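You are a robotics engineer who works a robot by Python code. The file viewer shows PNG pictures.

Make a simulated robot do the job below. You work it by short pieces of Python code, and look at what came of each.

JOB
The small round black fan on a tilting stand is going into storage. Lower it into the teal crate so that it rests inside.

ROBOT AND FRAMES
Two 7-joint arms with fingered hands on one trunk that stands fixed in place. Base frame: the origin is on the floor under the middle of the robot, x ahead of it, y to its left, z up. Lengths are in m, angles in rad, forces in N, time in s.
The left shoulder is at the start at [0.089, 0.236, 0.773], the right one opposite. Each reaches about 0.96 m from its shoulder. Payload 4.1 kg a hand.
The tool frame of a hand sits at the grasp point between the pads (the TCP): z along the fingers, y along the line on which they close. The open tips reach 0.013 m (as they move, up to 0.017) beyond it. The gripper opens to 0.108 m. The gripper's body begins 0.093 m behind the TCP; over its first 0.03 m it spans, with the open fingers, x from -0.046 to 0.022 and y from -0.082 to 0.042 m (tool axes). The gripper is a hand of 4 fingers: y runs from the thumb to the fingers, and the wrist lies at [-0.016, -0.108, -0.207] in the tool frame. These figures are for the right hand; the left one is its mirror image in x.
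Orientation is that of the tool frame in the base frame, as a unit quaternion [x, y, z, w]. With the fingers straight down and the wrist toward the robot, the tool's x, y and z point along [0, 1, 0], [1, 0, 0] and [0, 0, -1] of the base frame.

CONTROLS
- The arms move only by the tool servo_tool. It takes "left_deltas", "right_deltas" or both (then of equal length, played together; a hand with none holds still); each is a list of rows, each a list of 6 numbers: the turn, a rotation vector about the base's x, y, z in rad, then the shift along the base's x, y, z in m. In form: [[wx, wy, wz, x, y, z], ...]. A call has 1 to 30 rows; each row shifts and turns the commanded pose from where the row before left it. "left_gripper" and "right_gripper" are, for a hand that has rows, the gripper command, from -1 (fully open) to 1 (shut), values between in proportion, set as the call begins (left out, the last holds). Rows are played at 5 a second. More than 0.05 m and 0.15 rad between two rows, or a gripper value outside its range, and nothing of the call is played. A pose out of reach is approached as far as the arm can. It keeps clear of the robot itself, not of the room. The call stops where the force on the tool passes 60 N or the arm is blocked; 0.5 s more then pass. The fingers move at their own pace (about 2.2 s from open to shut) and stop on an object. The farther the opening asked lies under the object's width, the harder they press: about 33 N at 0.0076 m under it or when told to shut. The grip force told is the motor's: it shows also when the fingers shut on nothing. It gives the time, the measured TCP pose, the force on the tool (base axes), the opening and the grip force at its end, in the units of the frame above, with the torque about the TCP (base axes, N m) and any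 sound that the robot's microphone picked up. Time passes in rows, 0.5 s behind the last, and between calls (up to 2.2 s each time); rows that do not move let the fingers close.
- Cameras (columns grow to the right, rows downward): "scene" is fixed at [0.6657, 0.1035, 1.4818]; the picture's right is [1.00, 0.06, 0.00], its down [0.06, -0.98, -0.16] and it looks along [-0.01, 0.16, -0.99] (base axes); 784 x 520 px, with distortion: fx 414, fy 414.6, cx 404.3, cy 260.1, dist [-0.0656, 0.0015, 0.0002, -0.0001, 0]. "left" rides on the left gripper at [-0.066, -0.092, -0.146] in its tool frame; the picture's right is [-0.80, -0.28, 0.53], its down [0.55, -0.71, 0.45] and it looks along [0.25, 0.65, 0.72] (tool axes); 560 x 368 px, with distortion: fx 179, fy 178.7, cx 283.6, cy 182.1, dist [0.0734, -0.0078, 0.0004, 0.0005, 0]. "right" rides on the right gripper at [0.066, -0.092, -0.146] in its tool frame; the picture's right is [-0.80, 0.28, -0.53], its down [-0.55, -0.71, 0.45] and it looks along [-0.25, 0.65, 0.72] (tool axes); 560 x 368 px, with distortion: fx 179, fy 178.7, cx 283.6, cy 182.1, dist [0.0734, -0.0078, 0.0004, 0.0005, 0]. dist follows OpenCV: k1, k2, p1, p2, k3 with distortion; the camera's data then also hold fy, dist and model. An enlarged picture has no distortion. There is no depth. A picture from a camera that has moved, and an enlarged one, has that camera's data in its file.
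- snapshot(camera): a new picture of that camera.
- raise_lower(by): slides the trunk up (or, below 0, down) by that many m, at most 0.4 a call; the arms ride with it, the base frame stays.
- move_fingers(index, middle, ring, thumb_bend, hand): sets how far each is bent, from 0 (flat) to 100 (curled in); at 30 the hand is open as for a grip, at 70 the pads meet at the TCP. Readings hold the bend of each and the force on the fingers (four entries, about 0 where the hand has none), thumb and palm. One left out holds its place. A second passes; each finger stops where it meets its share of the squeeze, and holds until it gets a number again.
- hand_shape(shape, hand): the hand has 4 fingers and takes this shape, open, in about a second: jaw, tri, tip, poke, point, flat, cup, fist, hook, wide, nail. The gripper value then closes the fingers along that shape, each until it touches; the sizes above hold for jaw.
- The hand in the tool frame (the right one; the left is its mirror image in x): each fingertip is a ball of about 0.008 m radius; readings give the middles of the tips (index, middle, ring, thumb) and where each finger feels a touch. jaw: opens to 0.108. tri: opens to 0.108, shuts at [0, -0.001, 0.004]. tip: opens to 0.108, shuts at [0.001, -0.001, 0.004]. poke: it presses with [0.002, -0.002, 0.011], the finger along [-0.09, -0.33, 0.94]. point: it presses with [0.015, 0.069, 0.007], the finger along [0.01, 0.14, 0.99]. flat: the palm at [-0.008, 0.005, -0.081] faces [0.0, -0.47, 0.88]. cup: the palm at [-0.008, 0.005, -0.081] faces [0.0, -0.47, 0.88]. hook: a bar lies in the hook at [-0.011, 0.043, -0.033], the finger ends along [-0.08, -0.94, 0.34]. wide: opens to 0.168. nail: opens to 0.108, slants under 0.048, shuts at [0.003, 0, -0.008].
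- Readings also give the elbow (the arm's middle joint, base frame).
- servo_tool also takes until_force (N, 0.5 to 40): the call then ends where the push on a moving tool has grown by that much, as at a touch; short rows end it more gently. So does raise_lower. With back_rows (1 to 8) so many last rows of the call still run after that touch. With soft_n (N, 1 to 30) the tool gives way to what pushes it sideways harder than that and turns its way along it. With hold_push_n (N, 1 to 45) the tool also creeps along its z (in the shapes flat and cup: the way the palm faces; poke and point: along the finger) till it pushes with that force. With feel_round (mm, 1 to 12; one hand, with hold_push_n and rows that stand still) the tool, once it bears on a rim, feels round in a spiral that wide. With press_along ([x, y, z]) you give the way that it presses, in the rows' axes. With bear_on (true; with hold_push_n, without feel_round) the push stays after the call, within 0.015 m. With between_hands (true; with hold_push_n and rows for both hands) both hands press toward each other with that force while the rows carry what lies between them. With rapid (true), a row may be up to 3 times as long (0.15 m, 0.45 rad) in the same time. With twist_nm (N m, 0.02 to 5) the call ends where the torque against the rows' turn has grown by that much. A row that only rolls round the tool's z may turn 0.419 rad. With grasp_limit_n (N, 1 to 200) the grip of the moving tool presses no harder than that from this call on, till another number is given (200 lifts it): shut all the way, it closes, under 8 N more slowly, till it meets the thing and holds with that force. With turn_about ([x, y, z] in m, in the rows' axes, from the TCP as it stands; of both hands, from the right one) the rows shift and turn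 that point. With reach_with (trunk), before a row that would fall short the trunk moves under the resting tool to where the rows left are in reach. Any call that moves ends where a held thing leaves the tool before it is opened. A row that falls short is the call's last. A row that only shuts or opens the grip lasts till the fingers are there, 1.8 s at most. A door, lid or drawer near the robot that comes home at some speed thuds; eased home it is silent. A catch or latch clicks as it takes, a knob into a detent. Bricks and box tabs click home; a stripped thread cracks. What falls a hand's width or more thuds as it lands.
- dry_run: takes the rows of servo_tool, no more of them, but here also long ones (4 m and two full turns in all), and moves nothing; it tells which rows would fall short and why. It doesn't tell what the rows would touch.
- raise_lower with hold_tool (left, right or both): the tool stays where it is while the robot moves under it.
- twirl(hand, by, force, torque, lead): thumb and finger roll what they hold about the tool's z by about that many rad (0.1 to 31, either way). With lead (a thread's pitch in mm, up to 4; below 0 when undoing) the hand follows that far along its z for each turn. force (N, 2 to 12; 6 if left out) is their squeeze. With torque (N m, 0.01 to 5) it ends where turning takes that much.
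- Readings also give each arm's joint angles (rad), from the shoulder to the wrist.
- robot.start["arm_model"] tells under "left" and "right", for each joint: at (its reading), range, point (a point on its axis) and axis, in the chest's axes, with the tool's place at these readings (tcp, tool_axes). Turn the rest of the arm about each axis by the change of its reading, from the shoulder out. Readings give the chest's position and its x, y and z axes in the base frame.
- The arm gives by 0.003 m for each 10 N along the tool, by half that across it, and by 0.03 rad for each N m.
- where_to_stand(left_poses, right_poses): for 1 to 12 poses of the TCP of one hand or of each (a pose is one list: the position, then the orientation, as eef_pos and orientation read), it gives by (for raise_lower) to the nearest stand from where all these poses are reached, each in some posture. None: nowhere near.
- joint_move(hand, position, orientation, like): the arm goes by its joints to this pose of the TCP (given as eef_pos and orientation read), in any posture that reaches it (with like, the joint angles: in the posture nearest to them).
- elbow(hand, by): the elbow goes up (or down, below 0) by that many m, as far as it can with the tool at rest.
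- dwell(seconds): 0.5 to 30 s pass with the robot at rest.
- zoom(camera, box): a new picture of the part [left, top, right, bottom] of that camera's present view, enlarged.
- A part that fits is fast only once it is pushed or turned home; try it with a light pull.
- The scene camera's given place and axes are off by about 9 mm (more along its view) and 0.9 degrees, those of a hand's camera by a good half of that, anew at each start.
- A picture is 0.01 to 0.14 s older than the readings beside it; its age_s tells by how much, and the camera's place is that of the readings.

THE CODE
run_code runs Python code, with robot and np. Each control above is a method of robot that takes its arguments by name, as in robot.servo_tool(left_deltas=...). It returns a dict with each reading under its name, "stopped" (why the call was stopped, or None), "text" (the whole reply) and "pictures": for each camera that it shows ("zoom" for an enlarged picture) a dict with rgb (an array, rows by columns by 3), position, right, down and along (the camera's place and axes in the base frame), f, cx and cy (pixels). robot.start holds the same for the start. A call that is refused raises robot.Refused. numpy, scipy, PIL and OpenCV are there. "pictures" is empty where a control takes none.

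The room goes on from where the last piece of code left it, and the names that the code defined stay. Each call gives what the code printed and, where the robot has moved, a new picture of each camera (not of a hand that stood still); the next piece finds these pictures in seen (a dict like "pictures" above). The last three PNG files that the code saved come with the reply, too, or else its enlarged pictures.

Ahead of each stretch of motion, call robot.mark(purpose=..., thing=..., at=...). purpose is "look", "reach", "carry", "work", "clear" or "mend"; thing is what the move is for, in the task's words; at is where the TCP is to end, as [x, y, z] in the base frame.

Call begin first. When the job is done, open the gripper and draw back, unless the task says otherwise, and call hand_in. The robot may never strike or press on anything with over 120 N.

Request:
begin()

```text
The code runs in /workdir/runs/start0.
t: 0.0
left_eef_pos: [0.5223, 0.424, 0.8938]
left_orientation: [0.706, 0.708, 0.001, 0.001]
left_contact_force: [-0.1, 0.0, 0.7]
left_moment: [0.04, 0.0, -0.01]
left_opening: 0.1079
left_gripper_force: 0.1
left_shape: jaw
left_bend: [30.0, 30.0, 30.0, 30.0]
left_finger forces: [0.0, 0.0, 0.0, 0.1, 0.1, 0.0]
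left_fingertips: [[-0.0091, 0.0606, 0.0039], [0.0105, 0.0619, 0.0034], [0.0281, 0.0617, 0.0004], [0.0068, -0.0608, 0.0025]]
left_joint angles: [1.14, 1.351, -0.091, 1.983, 1.499, -2.016, 0.763]
left_elbow: [0.2774, 0.5665, 0.8191]
right_eef_pos: [0.5506, -0.0965, 0.8537]
right_orientation: [0.707, 0.707, 0.0, 0.001]
right_contact_force: [0.1, -0.9, 0.8]
right_moment: [0.02, 0.0, -0.03]
right_opening: 0.1077
right_gripper_force: 0.1
right_shape: jaw
right_bend: [30.0, 30.0, 30.0, 30.0]
right_finger forces: [0.1, 0.0, 0.0, 0.0, 0.0, 0.1]
right_fingertips: [[0.0093, 0.0611, 0.0044], [-0.0102, 0.0626, 0.0037], [-0.0277, 0.0622, -0.001], [-0.0074, -0.0607, 0.0013]]
right_joint angles: [1.84, 1.038, -1.007, 1.733, -1.665, 1.7, -2.046]
right_elbow: [0.3772, -0.4294, 0.9495]
trunk travel left (down, up): [-0.268, 0.672]
chest position: [-0.0048, 0.0074, 0.7616]
chest axes: [[1.0, 0.0005, 0.0062], [-0.0004, 0.9999, -0.0109], [-0.0062, 0.0109, 0.9999]]
at 0 s; pictures: scene, right, left
```

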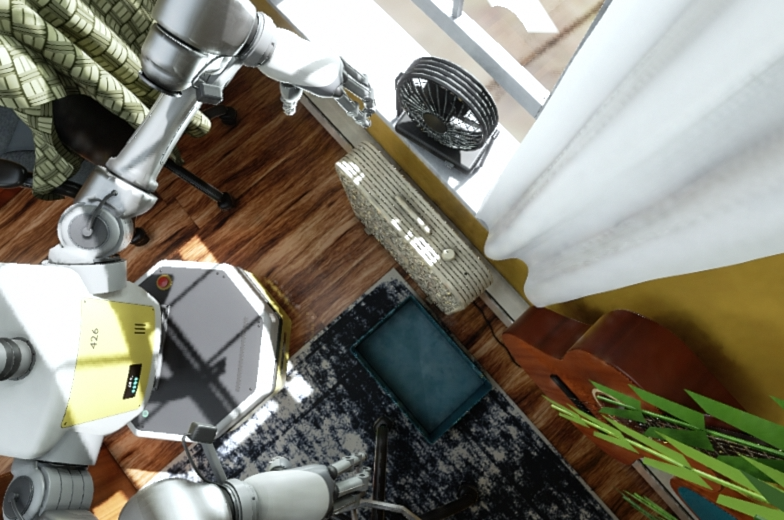

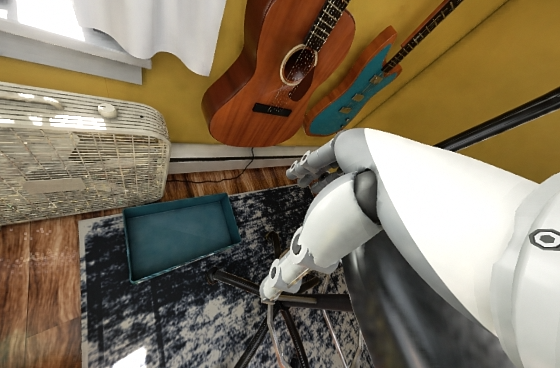

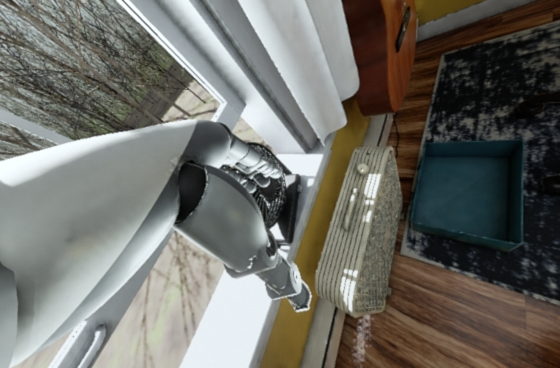

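```python
import numpy as np, cv2
from PIL import Image
print(robot.start.keys())
for k,v in robot.start['pictures'].items():
    print(k,{a:(b if a!='rgb' else b.shape) for a,b in v.items()})
print(robot.start['arm_model'])
z1=robot.zoom(camera='scene',box=[380,40,520,190])
print(z1['text'])
print({a:(b if a!='rgb' else b.shape) for a,b in z1['pictures']['zoom'].items()})
z2=robot.zoom(camera='scene',box=[330,270,510,460])
z3=robot.zoom(camera='left',box=[200,120,360,280])
```

```text
dict_keys(['stopped', 'text', 't', 'left_eef_pos', 'left_orientation', 'left_contact_force', 'left_moment', 'left_opening', 'left_gripper_force', 'left_shape', 'left_bend', 'left_finger forces', 'left_fingertips', 'left_joint angles', 'left_elbow', 'right_eef_pos', 'right_orientation', 'right_contact_force', 'right_moment', 'right_opening', 'right_gripper_force', 'right_shape', 'right_bend', 'right_finger forces', 'right_fingertips', 'right_joint angles', 'right_elbow', 'trunk travel left (down, up)', 'chest position', 'chest axes', 'pictures', 'arm_model'])
scene {'position': array([0.6657, 0.1035, 1.4818]), 'right': array([0.9981, 0.0619, 0.    ]), 'down': array([ 0.0611, -0.9849, -0.1621]), 'along': array([-0.01  ,  0.1617, -0.9868]), 'f': 414.0, 'cx': 404.3, 'cy': 260.1, 'fy': 414.6, 'dist': array([-0.0656,  0.0015,  0.0002, -0.0001,  0.    ]), 'model': 'radial', 'age_s': 0.087, 'rgb': (520, 784, 3)}
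right {'position': array([ 0.4599, -0.0306,  1.002 ]), 'right': array([ 0.2803, -0.7974,  0.5344]), 'down': array([-0.7048, -0.5489, -0.4495]), 'along': array([ 0.6518, -0.2506, -0.7159]), 'f': 179.0, 'cx': 283.6, 'cy': 182.1, 'fy': 178.7, 'dist': array([ 0.0734, -0.0078,  0.0004,  0.0005,  0.    ]), 'model': 'radial', 'age_s': 0.091, 'rgb': (368, 560, 3)}
left {'position': array([0.4309, 0.3579, 1.0395]), 'right': array([-0.2825, -0.7969, -0.5341]), 'down': array([-0.7048,  0.5501, -0.448 ]), 'along': array([ 0.6507,  0.2498, -0.7171]), 'f': 179.0, 'cx': 283.6, 'cy': 182.1, 'fy': 178.7, 'dist': array([ 0.0734, -0.0078,  0.0004,  0.0005,  0.    ]), 'model': 'radial', 'age_s': 0.1, 'rgb': (368, 560, 3)}
{'left': {'at': [1.13953, 1.35176, -0.09023, 1.98287, 1.49924, -2.01498, 0.76253], 'range': [[-1.15192, 2.96706], [-0.40143, 2.56563], [-2.56563, 2.56563], [0.03491, 2.51327], [-2.86234, 2.86234], [-2.00713, 2.00713], [-3.00197, 3.00197]], 'point': [[0.0747, 0.1574, 0.0001], [0.0946, 0.2271, 0.0128], [0.1464, 0.3293, 0.0203], [0.2828, 0.5581, 0.0635], [0.3306, 0.5123, 0.1517], [0.4276, 0.4152, 0.3409], [0.4602, 0.4162, 0.2966]], 'axis': [[-0.0019, -0.9521, -0.3059], [0.4234, -0.2779, 0.8623], [-0.451, -0.8901, -0.0654], [0.7443, -0.3347, -0.5779], [-0.2706, 0.64, -0.7192], [-0.5558, -0.7138, -0.4261], [-0.5935, -0.0183, 0.8046]], 'slides': [False, False, False, False, False, False, False], 'tcp': [0.5337, 0.4037, 0.1325], 'tool_axes': [[-0.0003, 0.9998, 0.0225], [0.9999, 0.0005, -0.0104], [-0.0104, 0.0225, -0.9997]]}, 'right': {'at': [1.83958, 1.0383, -1.00705, 1.73241, -1.6647, 1.70065, -2.04622], 'range': [[-1.15192, 2.96706], [-0.40143, 2.56563], [-2.56563, 2.56563], [0.03491, 2.51327], [-2.86234, 2.86234], [-2.00713, 2.00713], [-3.00197, 3.00197]], 'point': [[0.0747, -0.1739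, -0.0035], [0.0958, -0.2397, 0.0219], [0.178, -0.3073, 0.0651], [0.3827, -0.4403, 0.1802], [0.4376, -0.3623, 0.2356], [0.4558, -0.1357, 0.2897], [0.4884, -0.1348, 0.2454]], 'axis': [[0.0018, -0.9585, 0.2851], [0.2598, -0.2749, -0.9257], [0.7155, -0.5891, 0.3757], [-0.5661, -0.1737, 0.8058], [0.2889, 0.8737, 0.3913], [-0.7155, 0.4687, -0.5181], [0.5933, 0.0161, -0.8048]], 'slides': [False, False, False, False, False, False, False], 'tcp': [0.5618, -0.1153, 0.0819], 'tool_axes': [[0.0004, 0.9998, 0.0203], [0.9999, -0.0002, -0.0106], [-0.0106, 0.0203, -0.9997]]}}
3.35 times; it has an f, cx and cy of its own
{'position': array([0.6657, 0.1035, 1.4818]), 'right': array([0.9981, 0.0619, 0.    ]), 'down': array([ 0.0611, -0.9849, -0.1621]), 'along': array([-0.01  ,  0.1617, -0.9868]), 'f': 1387.5, 'cx': 234.5, 'cy': 755.5, 'age_s': 0.087, 'rgb': (521, 784, 3)}
at 0 s; pictures: 002_zoom.png, 003_zoom.png, 004_zoom.png
```

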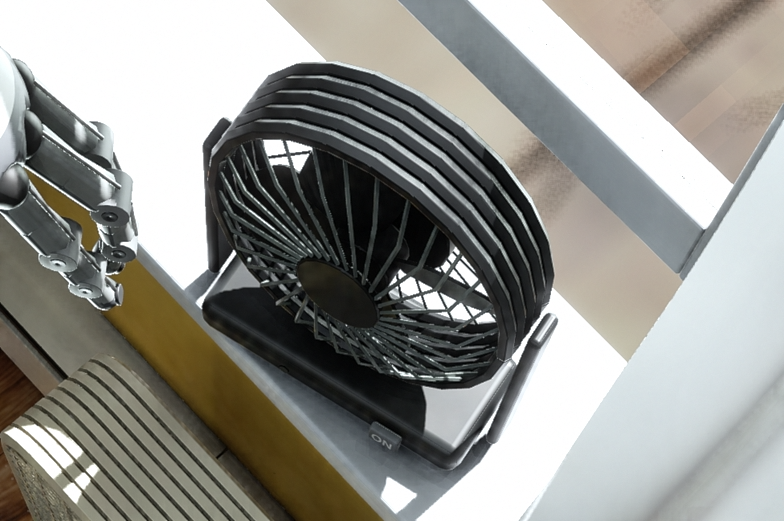

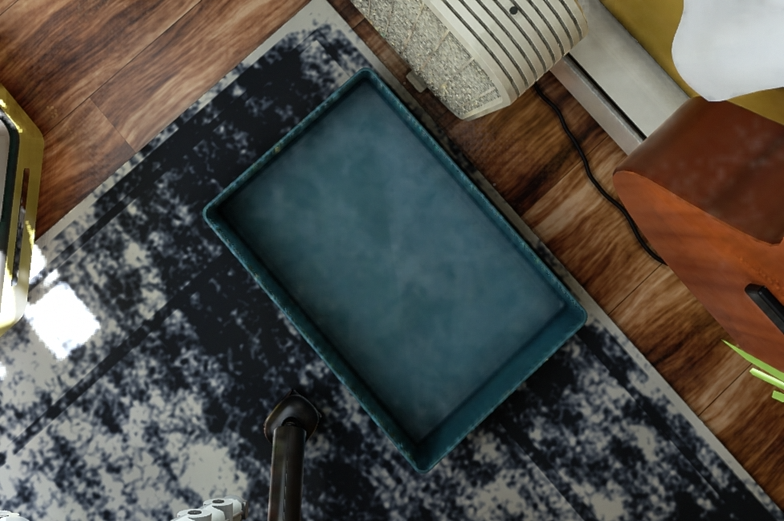

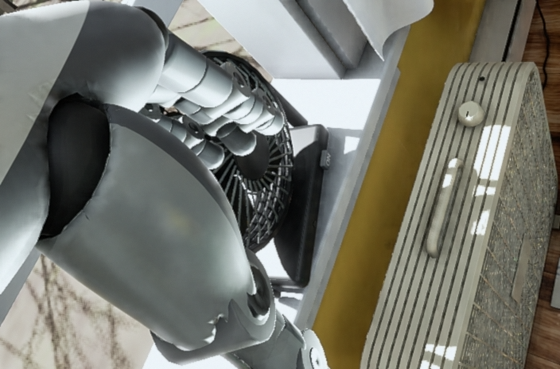

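```python
Z={}
def zoom(name,cam,box):
    r=robot.zoom(camera=cam,box=box); Z[name]=r['pictures']['zoom']; return Z[name]
Z['s_fan']=z1['pictures']['zoom'];Z['s_crate']=z2['pictures']['zoom'];Z['l_fan']=z3['pictures']['zoom']
zoom('l_crate','left',[390,120,560,270])
zoom('r_crate','right',[100,170,270,300])
zoom('l_fan2','left',[240,145,330,255])
```

```text
at 0 s; pictures: 005_zoom.png, 006_zoom.png, 007_zoom.png
```

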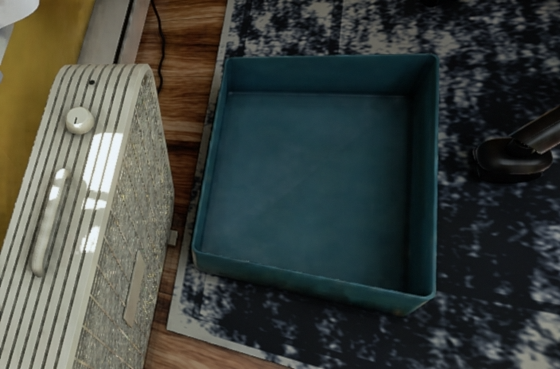

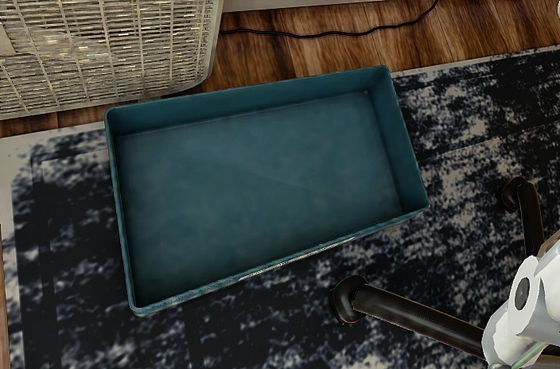

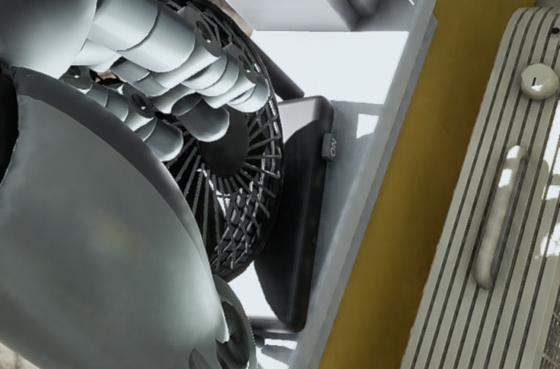

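```python
def ray(p,u,v):
    if 'dist' in p and p.get('dist') is not None:
        K=np.array([[p['f'],0,p['cx']],[0,p.get('fy',p['f']),p['cy']],[0,0,1]])
        x,y=cv2.undistortPoints(np.array([[[u,v]]],float),K,np.array(p['dist']))[0,0]
    else:
        x=(u-p['cx'])/p['f'];y=(v-p['cy'])/p['f']
    d=x*np.array(p['right'])+y*np.array(p['down'])+np.array(p['along'])
    return np.array(p['position']),d/np.linalg.norm(d)
def tri(*obs):
    A=np.zeros((3,3));b=np.zeros(3);R=[]
    for p,u,v in obs:
        o,d=ray(p,u,v);M=np.eye(3)-np.outer(d,d);A+=M;b+=M@o;R.append((o,d))
    X=np.linalg.solve(A,b)
    return X,[round(float(np.linalg.norm(np.cross(X-o,d))),4) for o,d in R]
def onz(p,u,v,z):
    o,d=ray(p,u,v);return o+d*(z-o[2])/d[2]
def proj(p,X):
    X=np.atleast_2d(X)-np.array(p['position'])
    c=np.stack([X@p['right'],X@p['down'],X@p['along']],1)
    if p.get('dist') is not None:
        K=np.array([[p['f'],0,p['cx']],[0,p.get('fy',p['f']),p['cy']],[0,0,1]])
        return cv2.projectPoints(c,np.zeros(3),np.zeros(3),K,np.array(p['dist']))[0][:,0]
    return np.stack([c[:,0]/c[:,2]*p['f']+p['cx'],c[:,1]/c[:,2]*p['f']+p['cy']],1)
np.set_printoptions(precision=4,suppress=True)
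S,L,Rr=Z['s_crate'],Z['l_crate'],Z['r_crate']
cr={}
for n,a,b,c in [('A',(368,67),(192,250),(104,108)),('B',(587,316),(226,57),(387,65)),('C',(423,473),(438,54),(429,207)),('D',(203,213),(436,295),(133,314))]:
    X,e=tri((S,*a),(L,*b),(Rr,*c));cr[n]=X;print(n,X,e, tri((L,*b),(Rr,*c)))
for a,b in ['AB','BC','CD','DA']: print(a,b,np.linalg.norm(cr[a]-cr[b]),np.degrees(np.arctan2(*(cr[b]-cr[a])[1::-1])))
print('inner bottom B',tri((S,563,311),(L,230,93),(Rr,368,90)))
print('inner bottom C',tri((S,420,440),(L,410,95)))
F,LF=Z['s_fan'],Z['l_fan2']
print('ON',tri((F,383,438),(LF,333,147)))
print('hub',tri((F,336,292),(LF,223,141)))
print('base corner right',tri((F,450,462),(LF,328,99)))
print('base corner left',tri((F,204,310),(LF,300,328)))
print('boxfan knob',tri((robot.start['pictures']['scene'],449,254),(LF,538,80),(robot.start['pictures']['right'],106,110)))
```

```text
A [0.679  0.2179 0.1205] [0.0069, 0.0072, 0.0065] (array([0.6744, 0.2202, 0.1312]), [0.0054, 0.0054])
B [ 0.9567 -0.0619  0.1279] [0.0025, 0.0051, 0.0053] (array([ 0.9551, -0.06  ,  0.1306]), [0.005, 0.005])
C [ 0.7706 -0.2514  0.12  ] [0.0034, 0.008, 0.0052] (array([ 0.7638, -0.2448,  0.134 ]), [0.006, 0.006])
D [0.4905 0.0266 0.1262] [0.0061, 0.0071, 0.0034] (array([0.487 , 0.0288, 0.1385]), [0.0038, 0.0038])
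A B 0.3942748583629303 -45.214751738126346
B C 0.26574749159759464 -134.47826614044473
C D 0.39470199323990407 135.21352707025795
D A 0.26863548991753805 45.42058503113609
inner bottom B (array([ 0.9514, -0.0663,  0.0075]), [0.0087, 0.0094, 0.0107])
inner bottom C (array([ 0.7736, -0.2499, -0.0086]), [0.0059, 0.0059])
ON (array([0.7401, 0.4568, 0.6333]), [0.0014, 0.0014])
hub (array([0.6989, 0.491 , 0.7592]), [0.0033, 0.0033])
base corner right (array([0.7829, 0.4406, 0.6397]), [0.0014, 0.0014])
base corner left (array([0.6185, 0.5433, 0.6238]), [0.0022, 0.0022])
boxfan knob (array([0.7565, 0.2821, 0.531 ]), [0.0034, 0.0027, 0.0031])
at 0 s; pictures: none, as the robot has not moved
```

```python
p=zoom('s_fan2','scene',[385,48,510,182])
im=Image.fromarray(p['rgb']); 
g=(np.clip((p['rgb']/255.)**0.6,0,1)*255).astype(np.uint8)
Image.fromarray(g).resize((g.shape[1]*2,g.shape[0]*2),Image.LANCZOS).save('fan2.png')
print({a:(b if a!='rgb' else b.shape) for a,b in p.items()})
s=robot.start['pictures']
Image.fromarray(s['scene']['rgb']).resize((1568,1040),Image.LANCZOS).save('scene2.png')
Image.fromarray(s['left']['rgb']).resize((1400,920),Image.LANCZOS).save('left2.png')
```

```text
{'position': array([0.6657, 0.1035, 1.4818]), 'right': array([0.9981, 0.0619, 0.    ]), 'down': array([ 0.0611, -0.9849, -0.1621]), 'along': array([-0.01  ,  0.1617, -0.9868]), 'f': 1555.9, 'cx': 225.5, 'cy': 814.2, 'age_s': 0.087, 'rgb': (521, 784, 3)}
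at 0 s; pictures: fan2.png, scene2.png, left2.png
```

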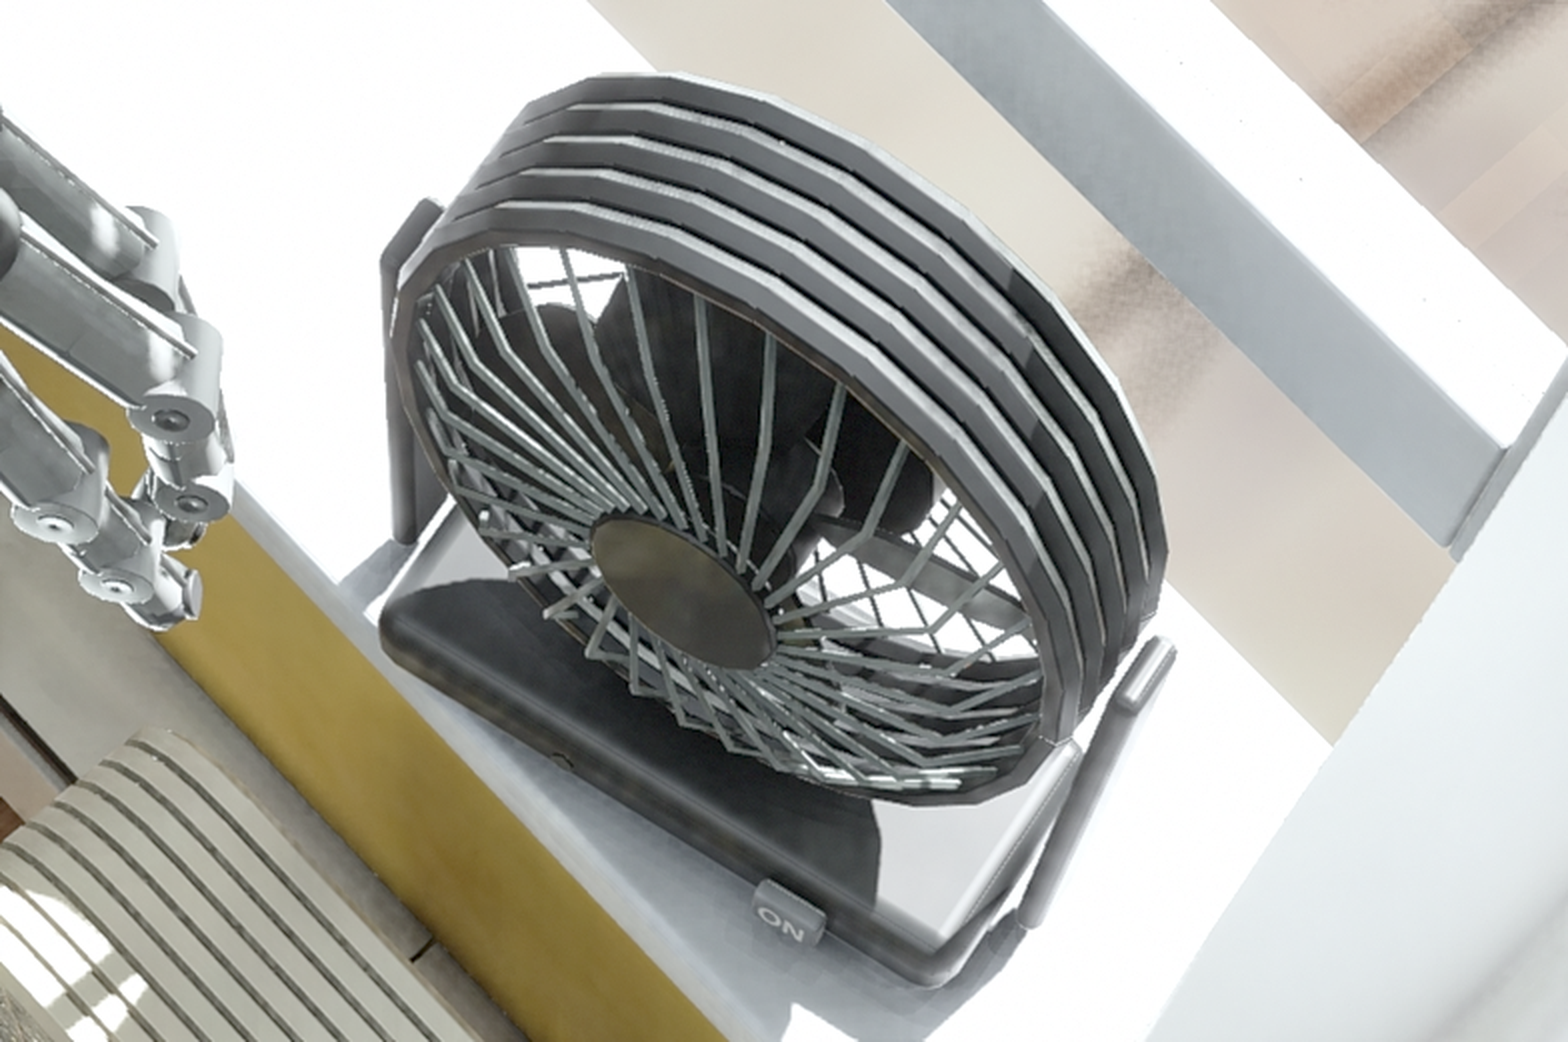

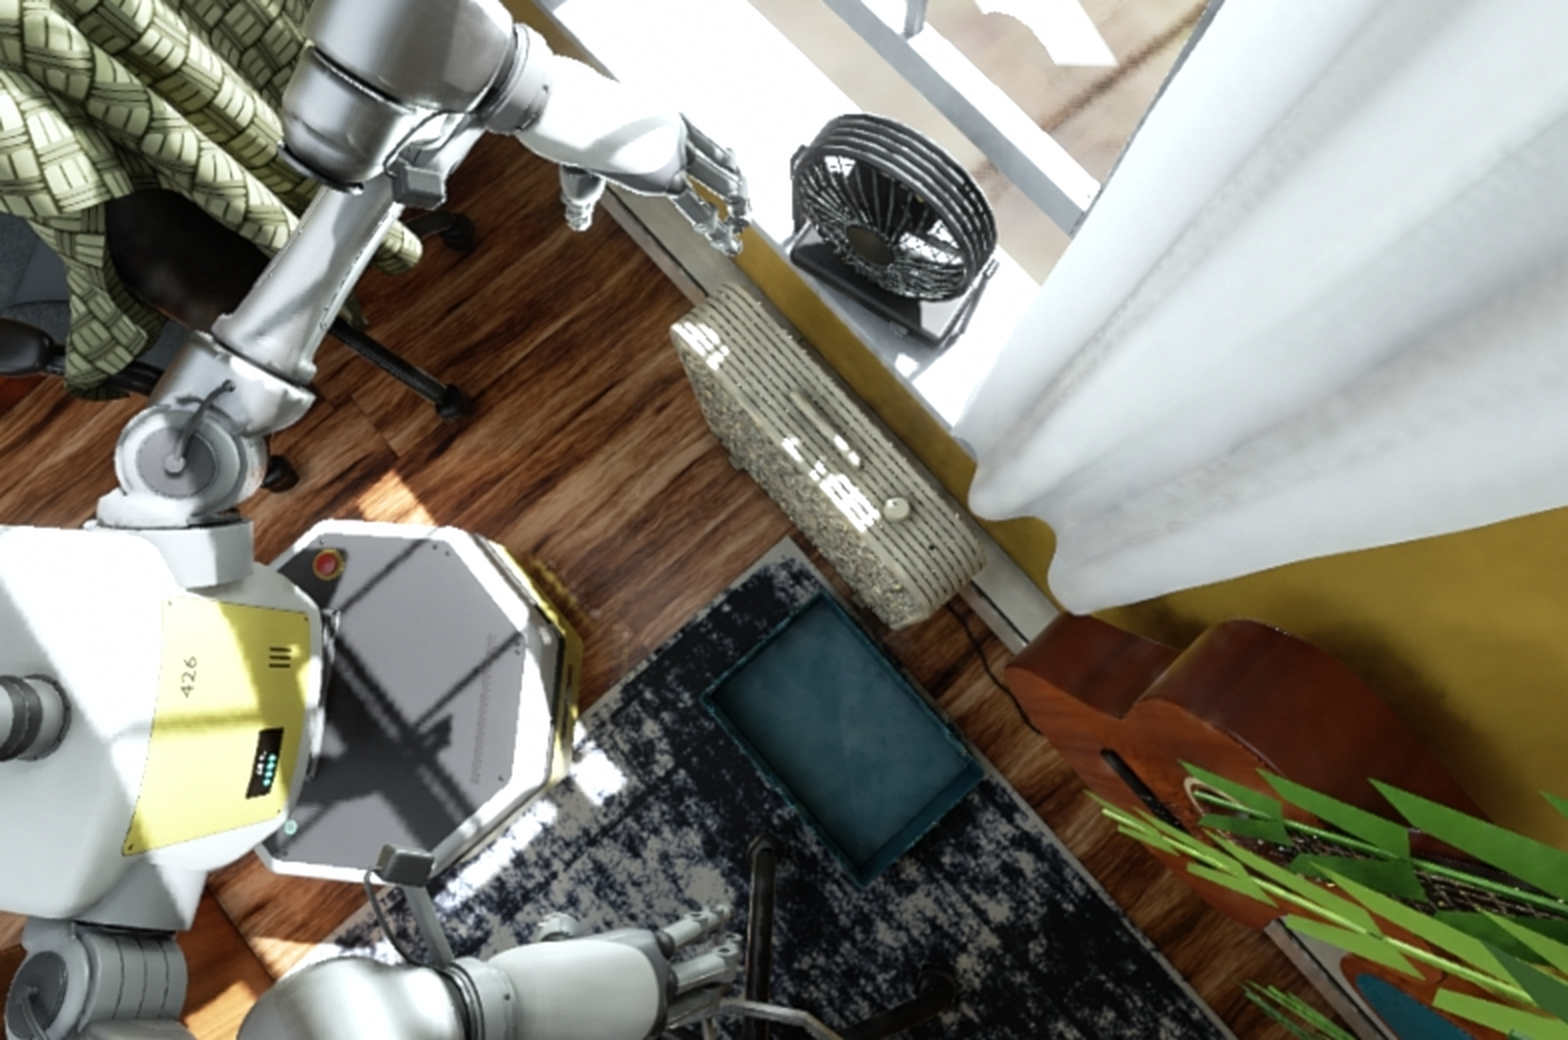

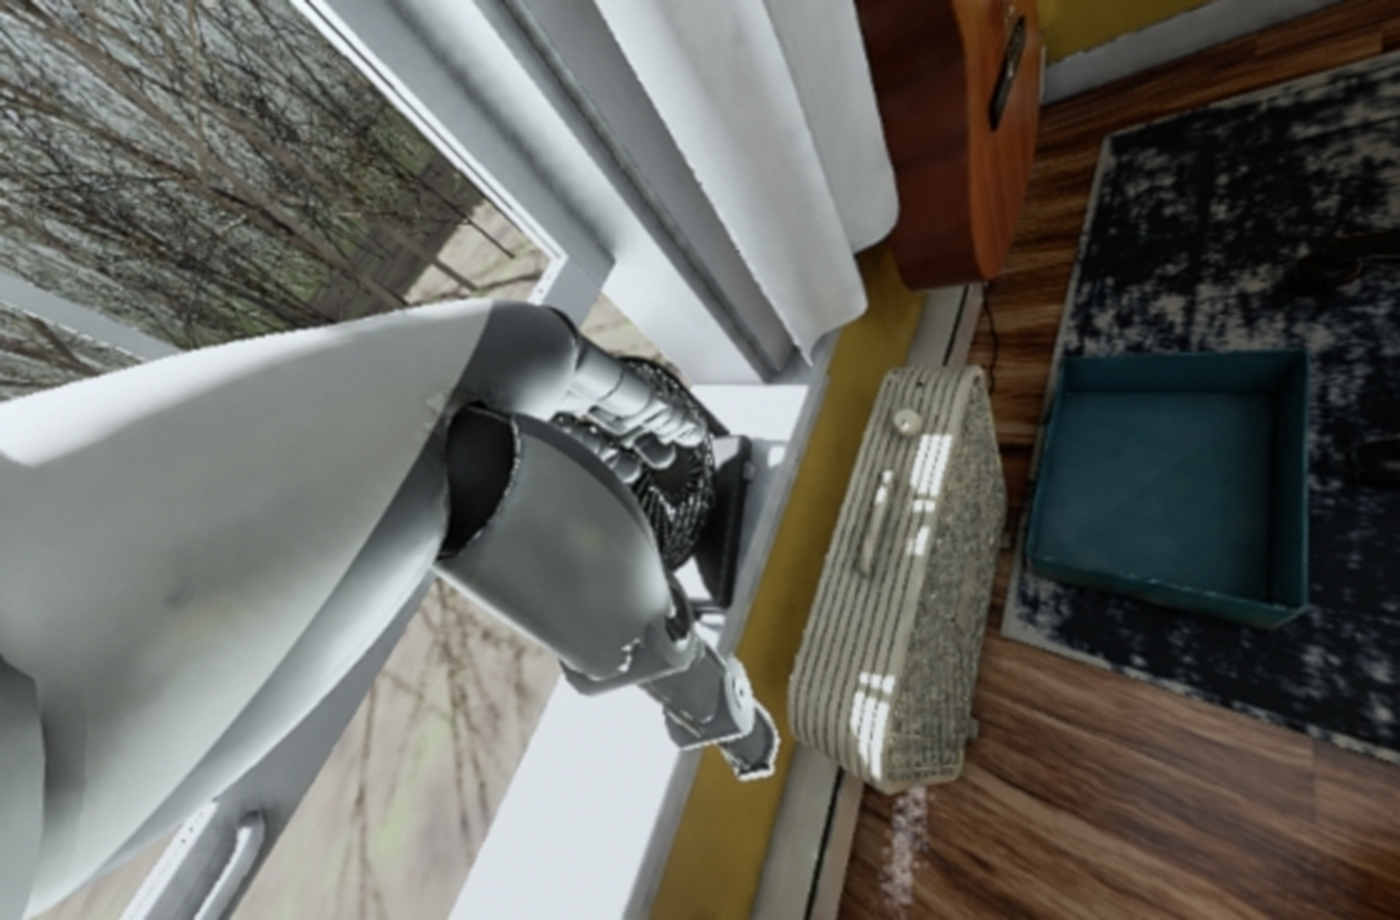

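```python
from scipy.optimize import least_squares
P=Z['s_fan2']
front=np.array([(398,295),(425,237),(492,207),(585,208),(680,232),(780,280),(875,345),(958,435),(1028,520),(1068,615),(1075,700),(1025,780),(975,803),(915,805),(872,795),(392,350),(410,420),(445,490)])/2
back=np.array([(525,100),(590,75),(670,73),(770,98),(870,148),(965,210),(1050,290),(1120,385),(1160,480),(1168,552)])/2
lfront=np.array([(283,150),(281,190),(272,228),(250,262),(228,279),(277,105),(262,62),(240,28)],float)
def frame(yaw,tilt):
    n=np.array([np.cos(yaw)*np.cos(tilt),np.sin(yaw)*np.cos(tilt),np.sin(tilt)]) # back direction
    a=np.array([np.sin(yaw),-np.cos(yaw),0]); u=np.cross(a,n)
    return n,a,u
th=np.linspace(0,2*np.pi,1440)
def circ(c,a,u,r): return c+r*(np.outer(np.cos(th),a)+np.outer(np.sin(th),u))
def dmin(pts,q): return np.min(np.linalg.norm(pts[:,None]-q[None],axis=2),1)
def res(x):
    c=x[:3];n,a,u=frame(x[3],x[4]);r=x[5];d=x[6];h=x[7]
    e=[dmin(front,proj(P,circ(c,a,u,r))),dmin(back,proj(P,circ(c+n*d,a,u,r))),0.5*dmin(lfront,proj(LF,circ(c,a,u,r))),
       proj(P,c-n*h)[0]-np.array([683,592])/2, 0.5*(proj(LF,c-n*h)[0]-np.array([223,141]))]
    return np.concatenate(e)
o=least_squares(res,[0.71,0.51,0.76,np.radians(58),0,0.1,0.05,0.025],x_scale=[.01,.01,.01,.1,.1,.01,.01,.01],diff_step=1e-3)
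x=o.x;print(x,np.degrees(x[3:5]),np.round(o.fun,1))
c=x[:3];n,a,u=frame(x[3],x[4]);r=x[5];d=x[6];print(n,a,u,'top mid',c+n*d/2+u*r)
def draw(p,curves,name,s=2):
    g=(np.clip((p['rgb']/255.)**0.7,0,1)*255).astype(np.uint8)
    g=cv2.resize(g,None,fx=s,fy=s,interpolation=cv2.INTER_CUBIC)
    for q,col in curves:
        pp=((proj(p,q)+0.5)*s).astype(np.int32)
        if len(pp)==1: cv2.circle(g,tuple(pp[0]),4,col,-1)
        else: cv2.polylines(g,[pp],False,col,1)
    Image.fromarray(g).save(name)
cv=[(circ(c,a,u,r),(255,0,0)),(circ(c+n*d,a,u,r),(0,255,0)),(c-n*x[7],(255,255,0))]
draw(P,cv,'a.png');draw(LF,cv,'b.png')
for nm,uv,z in [('pivR',(1150,670),0.76),('pivL',(415,235),0.76),('sill edge',(235,490),0.615),('sill edge',(790,1035),0.615),('sill back',(590,0),0.615),('sill back',(1333,745),0.615)]:
    print(nm,onz(P,uv[0]/2,uv[1]/2,z))
```

```text
[ 0.7095  0.5028  0.7624  1.0549 -0.0332  0.0998  0.0401  0.02  ] [60.4429 -1.9032] [ 2.2  0.1  0.9  0.9  0.9  1.6  2.4  1.7  0.7  1.1  1.9  0.7  2.1  2.1
  0.3  0.2  0.8  1.6  2.   0.2  0.4  0.9  2.   0.2  0.7  1.3  1.4  1.2
  3.2  3.2  2.4  2.1  1.1  2.7  1.8  1.   0.1 -1.7  3.9 -4.5]
[ 0.493   0.8694 -0.0332] [ 0.8699 -0.4933  0.    ] [0.0164 0.0289 0.9994] top mid [0.721  0.5231 0.8615]
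pivR [0.8162 0.4725 0.76  ]
pivL [0.6271 0.5788 0.76  ]
sill edge [0.5707 0.5873 0.615 ]
sill edge [0.7447 0.4266 0.615 ]
sill back [0.6682 0.7568 0.615 ]
sill back [0.9012 0.5263 0.615 ]
at 0 s; pictures: a.png, b.png
```

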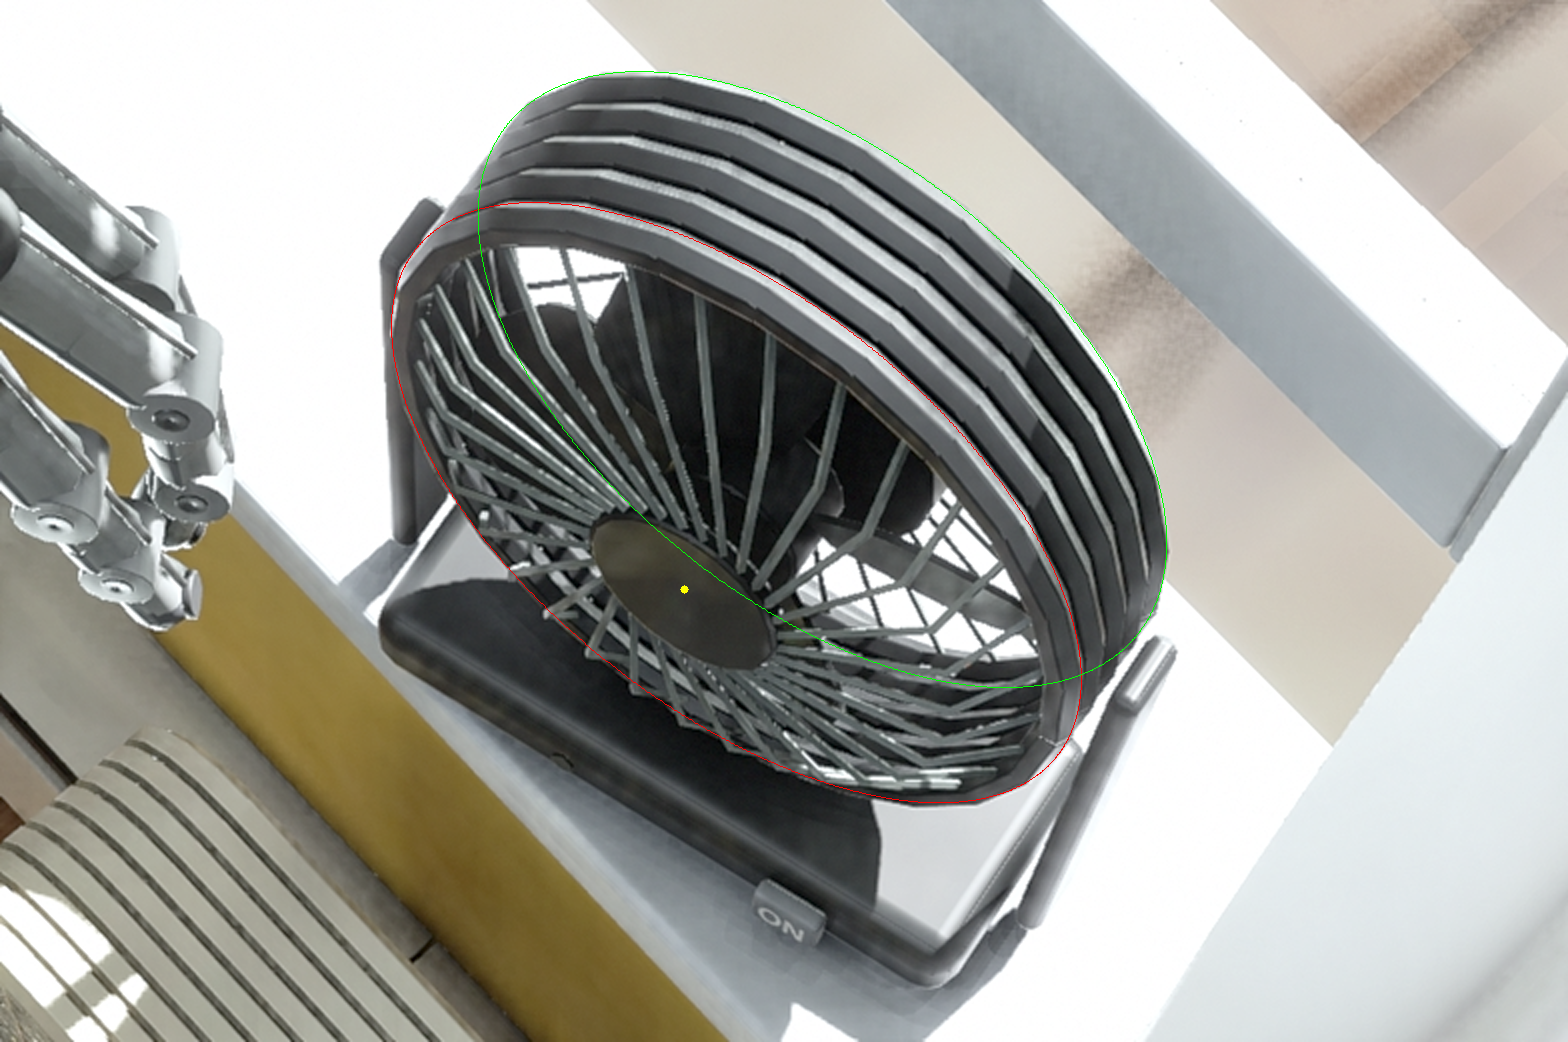

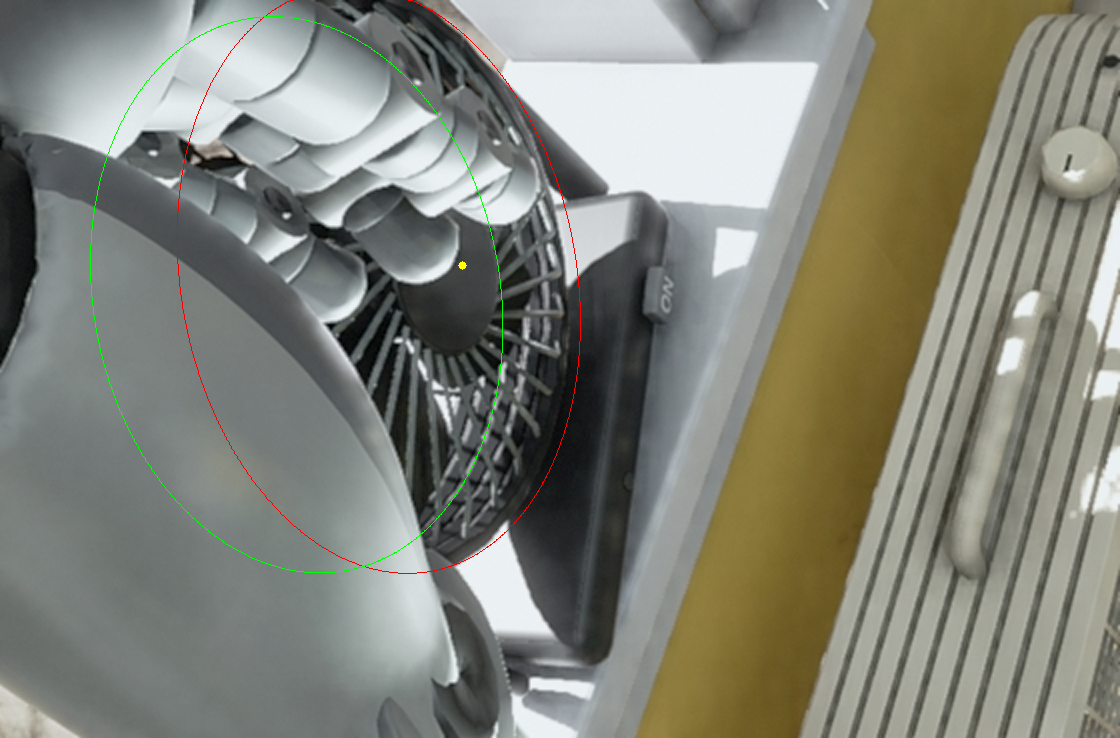

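```python
zoom('l_win','left',[130,20,360,190])
zoom('s_win','scene',[390,0,630,160])
zoom('r_win','right',[0,0,240,160])
```

```text
at 0 s; pictures: 009_zoom.png, 010_zoom.png, 011_zoom.png
```

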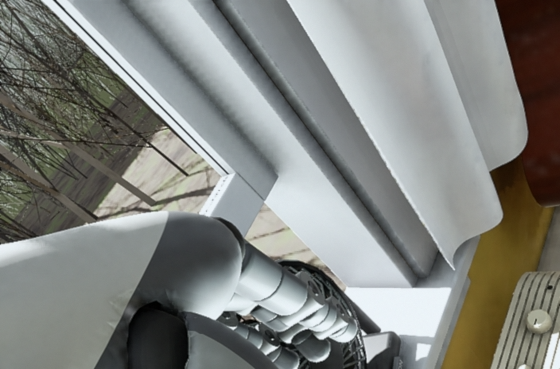

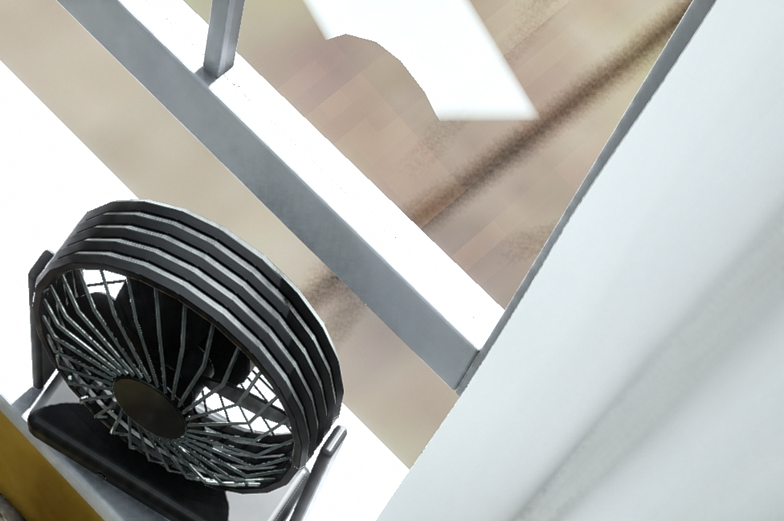

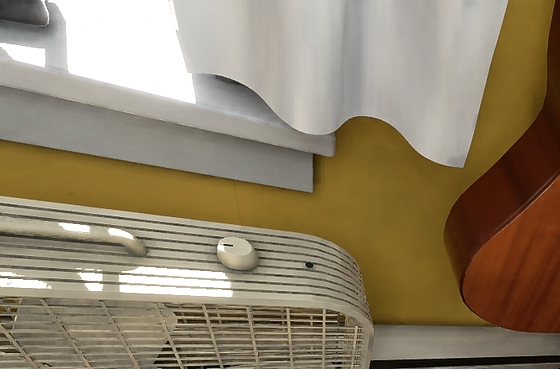

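```python
LW,SW,RW=Z['l_win'],Z['s_win'],Z['r_win']
s=robot.start['pictures']
print('sash top inner corner',tri((SW,479,350),(LW,235,174)))
print('sash bottom corner',tri((SW,457,390),(LW,264,202)))
print('curtain low corner', tri((LW,455,270),(RW,186,72)))
print('curtain fold', tri((s['scene'],486,250),(LW,502,220),(RW,312,134)))
print('curtain end', tri((s['scene'],535,306),(RW,464,168)))
print('sill corner',tri((RW,335,136),(LW,470,278)))
for uv in [(335,165),(362,142),(492,280),(447,313)]:
    print('boxfan',onz(s['scene'],*uv,0.51))
for uv in [(503,333),(530,308),(572,350)]:
    print('guitar',onz(s['scene'],*uv,0.45),onz(s['scene'],*uv,0.6))
print('stand foot',tri((S,292,415),(L,505,160),(Rr,347,298)))
from scipy.spatial.transform import Rotation as Rot
def ori(yaw,pitch=0):
    # tool y heading yaw, fingers down, pitched so that fingers point toward +y heading by pitch
    h=np.array([np.cos(yaw),np.sin(yaw),0]);z=np.array([0,0,-1.])*np.cos(pitch)+h*np.sin(pitch)
    y=h*np.cos(pitch)+np.array([0,0,1.])*np.sin(pitch);xx=np.cross(y,z)
    return Rot.from_matrix(np.stack([xx,y,z],1))
print(ori(0).as_quat())
g=[0.72,0.523,0.815]
for yaw in [45,30,60]:
  r=robot.where_to_stand(left_poses=[[0.724,-0.017,0.21]+list(ori(np.radians(yaw)).as_quat())]);print(yaw,r['text'])
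r=robot.where_to_stand(left_poses=[g+list(ori(np.radians(60)).as_quat())]);print(r['text'])
r=robot.where_to_stand(left_poses=[g+list(ori(np.radians(60)).as_quat()),[0.724,-0.017,0.21]+list(ori(np.radians(45)).as_quat())]);print(r['text'])
```

```text
sash top inner corner (array([0.8607, 0.4615, 0.8916]), [0.0028, 0.0028])
sash bottom corner (array([0.8625, 0.4615, 0.8504]), [0.0024, 0.0024])
curtain low corner (array([0.7911, 0.3366, 0.6696]), [0.0017, 0.0017])
curtain fold (array([0.8211, 0.2604, 0.6659]), [0.0075, 0.0049, 0.006])
curtain end (array([0.9196, 0.1593, 0.6728]), [0.002, 0.002])
sill corner (array([0.8979, 0.3124, 0.5725]), [0.0351, 0.0351])
boxfan [0.4691 0.4909 0.51  ]
boxfan [0.5312 0.5558 0.51  ]
boxfan [0.866 0.228 0.51 ]
boxfan [0.7631 0.1442 0.51  ]
guitar [0.9097 0.1059 0.45  ] [0.8742 0.1056 0.6   ]
guitar [0.9759 0.1713 0.45  ] [0.9308 0.1614 0.6   ]
guitar [1.0831 0.0738 0.45  ] [1.0224 0.0781 0.6   ]
stand foot (array([ 0.6121, -0.214 ,  0.0391]), [0.0039, 0.0072, 0.0051])
[0.7071 0.7071 0.     0.    ]
45 by: -0.2
30 by: -0.2
60 by: -0.2
by: 0.2
by: None
at 0 s; pictures: scene
```

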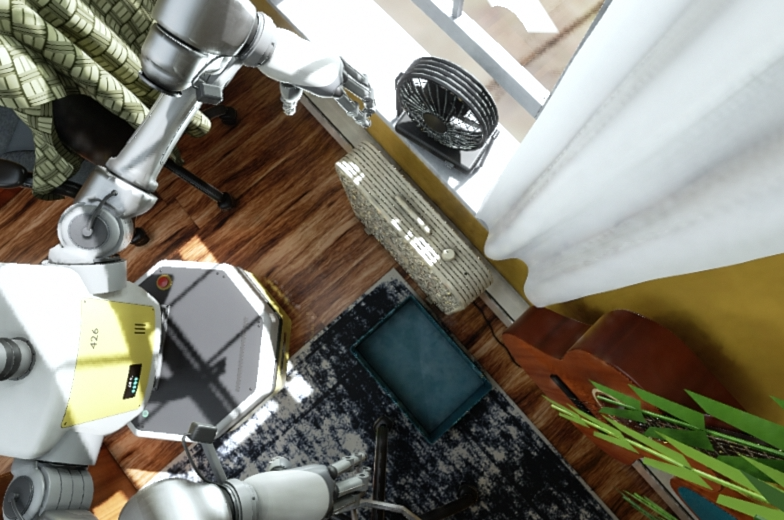

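```python
st=robot.start
Rl=Rot.from_quat(st['left_orientation']);pl=np.array(st['left_eef_pos'])
tips=pl+Rl.apply(np.array(st['left_fingertips']))
p=zoom('s_hand','scene',[270,40,400,135])
draw(p,[(t,(255,0,0)) for t in tips]+[(pl,(0,255,0))],'a.png')
Rr_=Rot.from_quat(st['right_orientation']);pr=np.array(st['right_eef_pos'])
tipsr=pr+Rr_.apply(np.array(st['right_fingertips']))
p=zoom('s_handr','scene',[260,430,400,520])
draw(p,[(t,(255,0,0)) for t in tipsr]+[(pr,(0,255,0))],'b.png')
p=zoom('l_hand','left',[170,110,330,320])
draw(p,[(t,(255,0,0)) for t in tips]+[(pl,(0,255,0))],'c.png',3)
w=np.array([1,1,0])/2**.5
for uv in [(479,350),(300,185),(200,88),(115,8)]:
    q=onz(SW,*uv,0.8916);print('rail top inner',q,q@w)
for uv in [(505,308),(400,205),(250,65)]:
    q=onz(SW,*uv,0.8916);print('rail top outer',q,q@w)
print('muntin',onz(SW,215,80,0.8916))
print('base back right',onz(P,1075/2,742/2,0.64),onz(P,1075/2,742/2,0.64)@n,onz(P,935/2,950/2,0.64)@n, c@n)
```

```text
rail top inner [0.8604 0.4583 0.8916] 0.9324188660163358
rail top inner [0.7661 0.5461 0.8916] 0.9278184010877382
rail top inner [0.7113 0.5998 0.8916] 0.9270941697385546
rail top inner [0.6636 0.6452 0.8916] 0.9254631031608749
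rail top outer [0.8736 0.4825 0.8916] 0.9588916358053566
rail top outer [0.8186 0.5377 0.8916] 0.9590592967018817
rail top outer [0.7373 0.6152 0.8916] 0.9563845891346257
muntin [0.7191 0.6051 0.8916]
base back right [0.8203 0.5104 0.64  ] 0.8268935250072681 0.7514116408572135 0.7615732147597114
at 0 s; pictures: a.png, b.png, c.png
```

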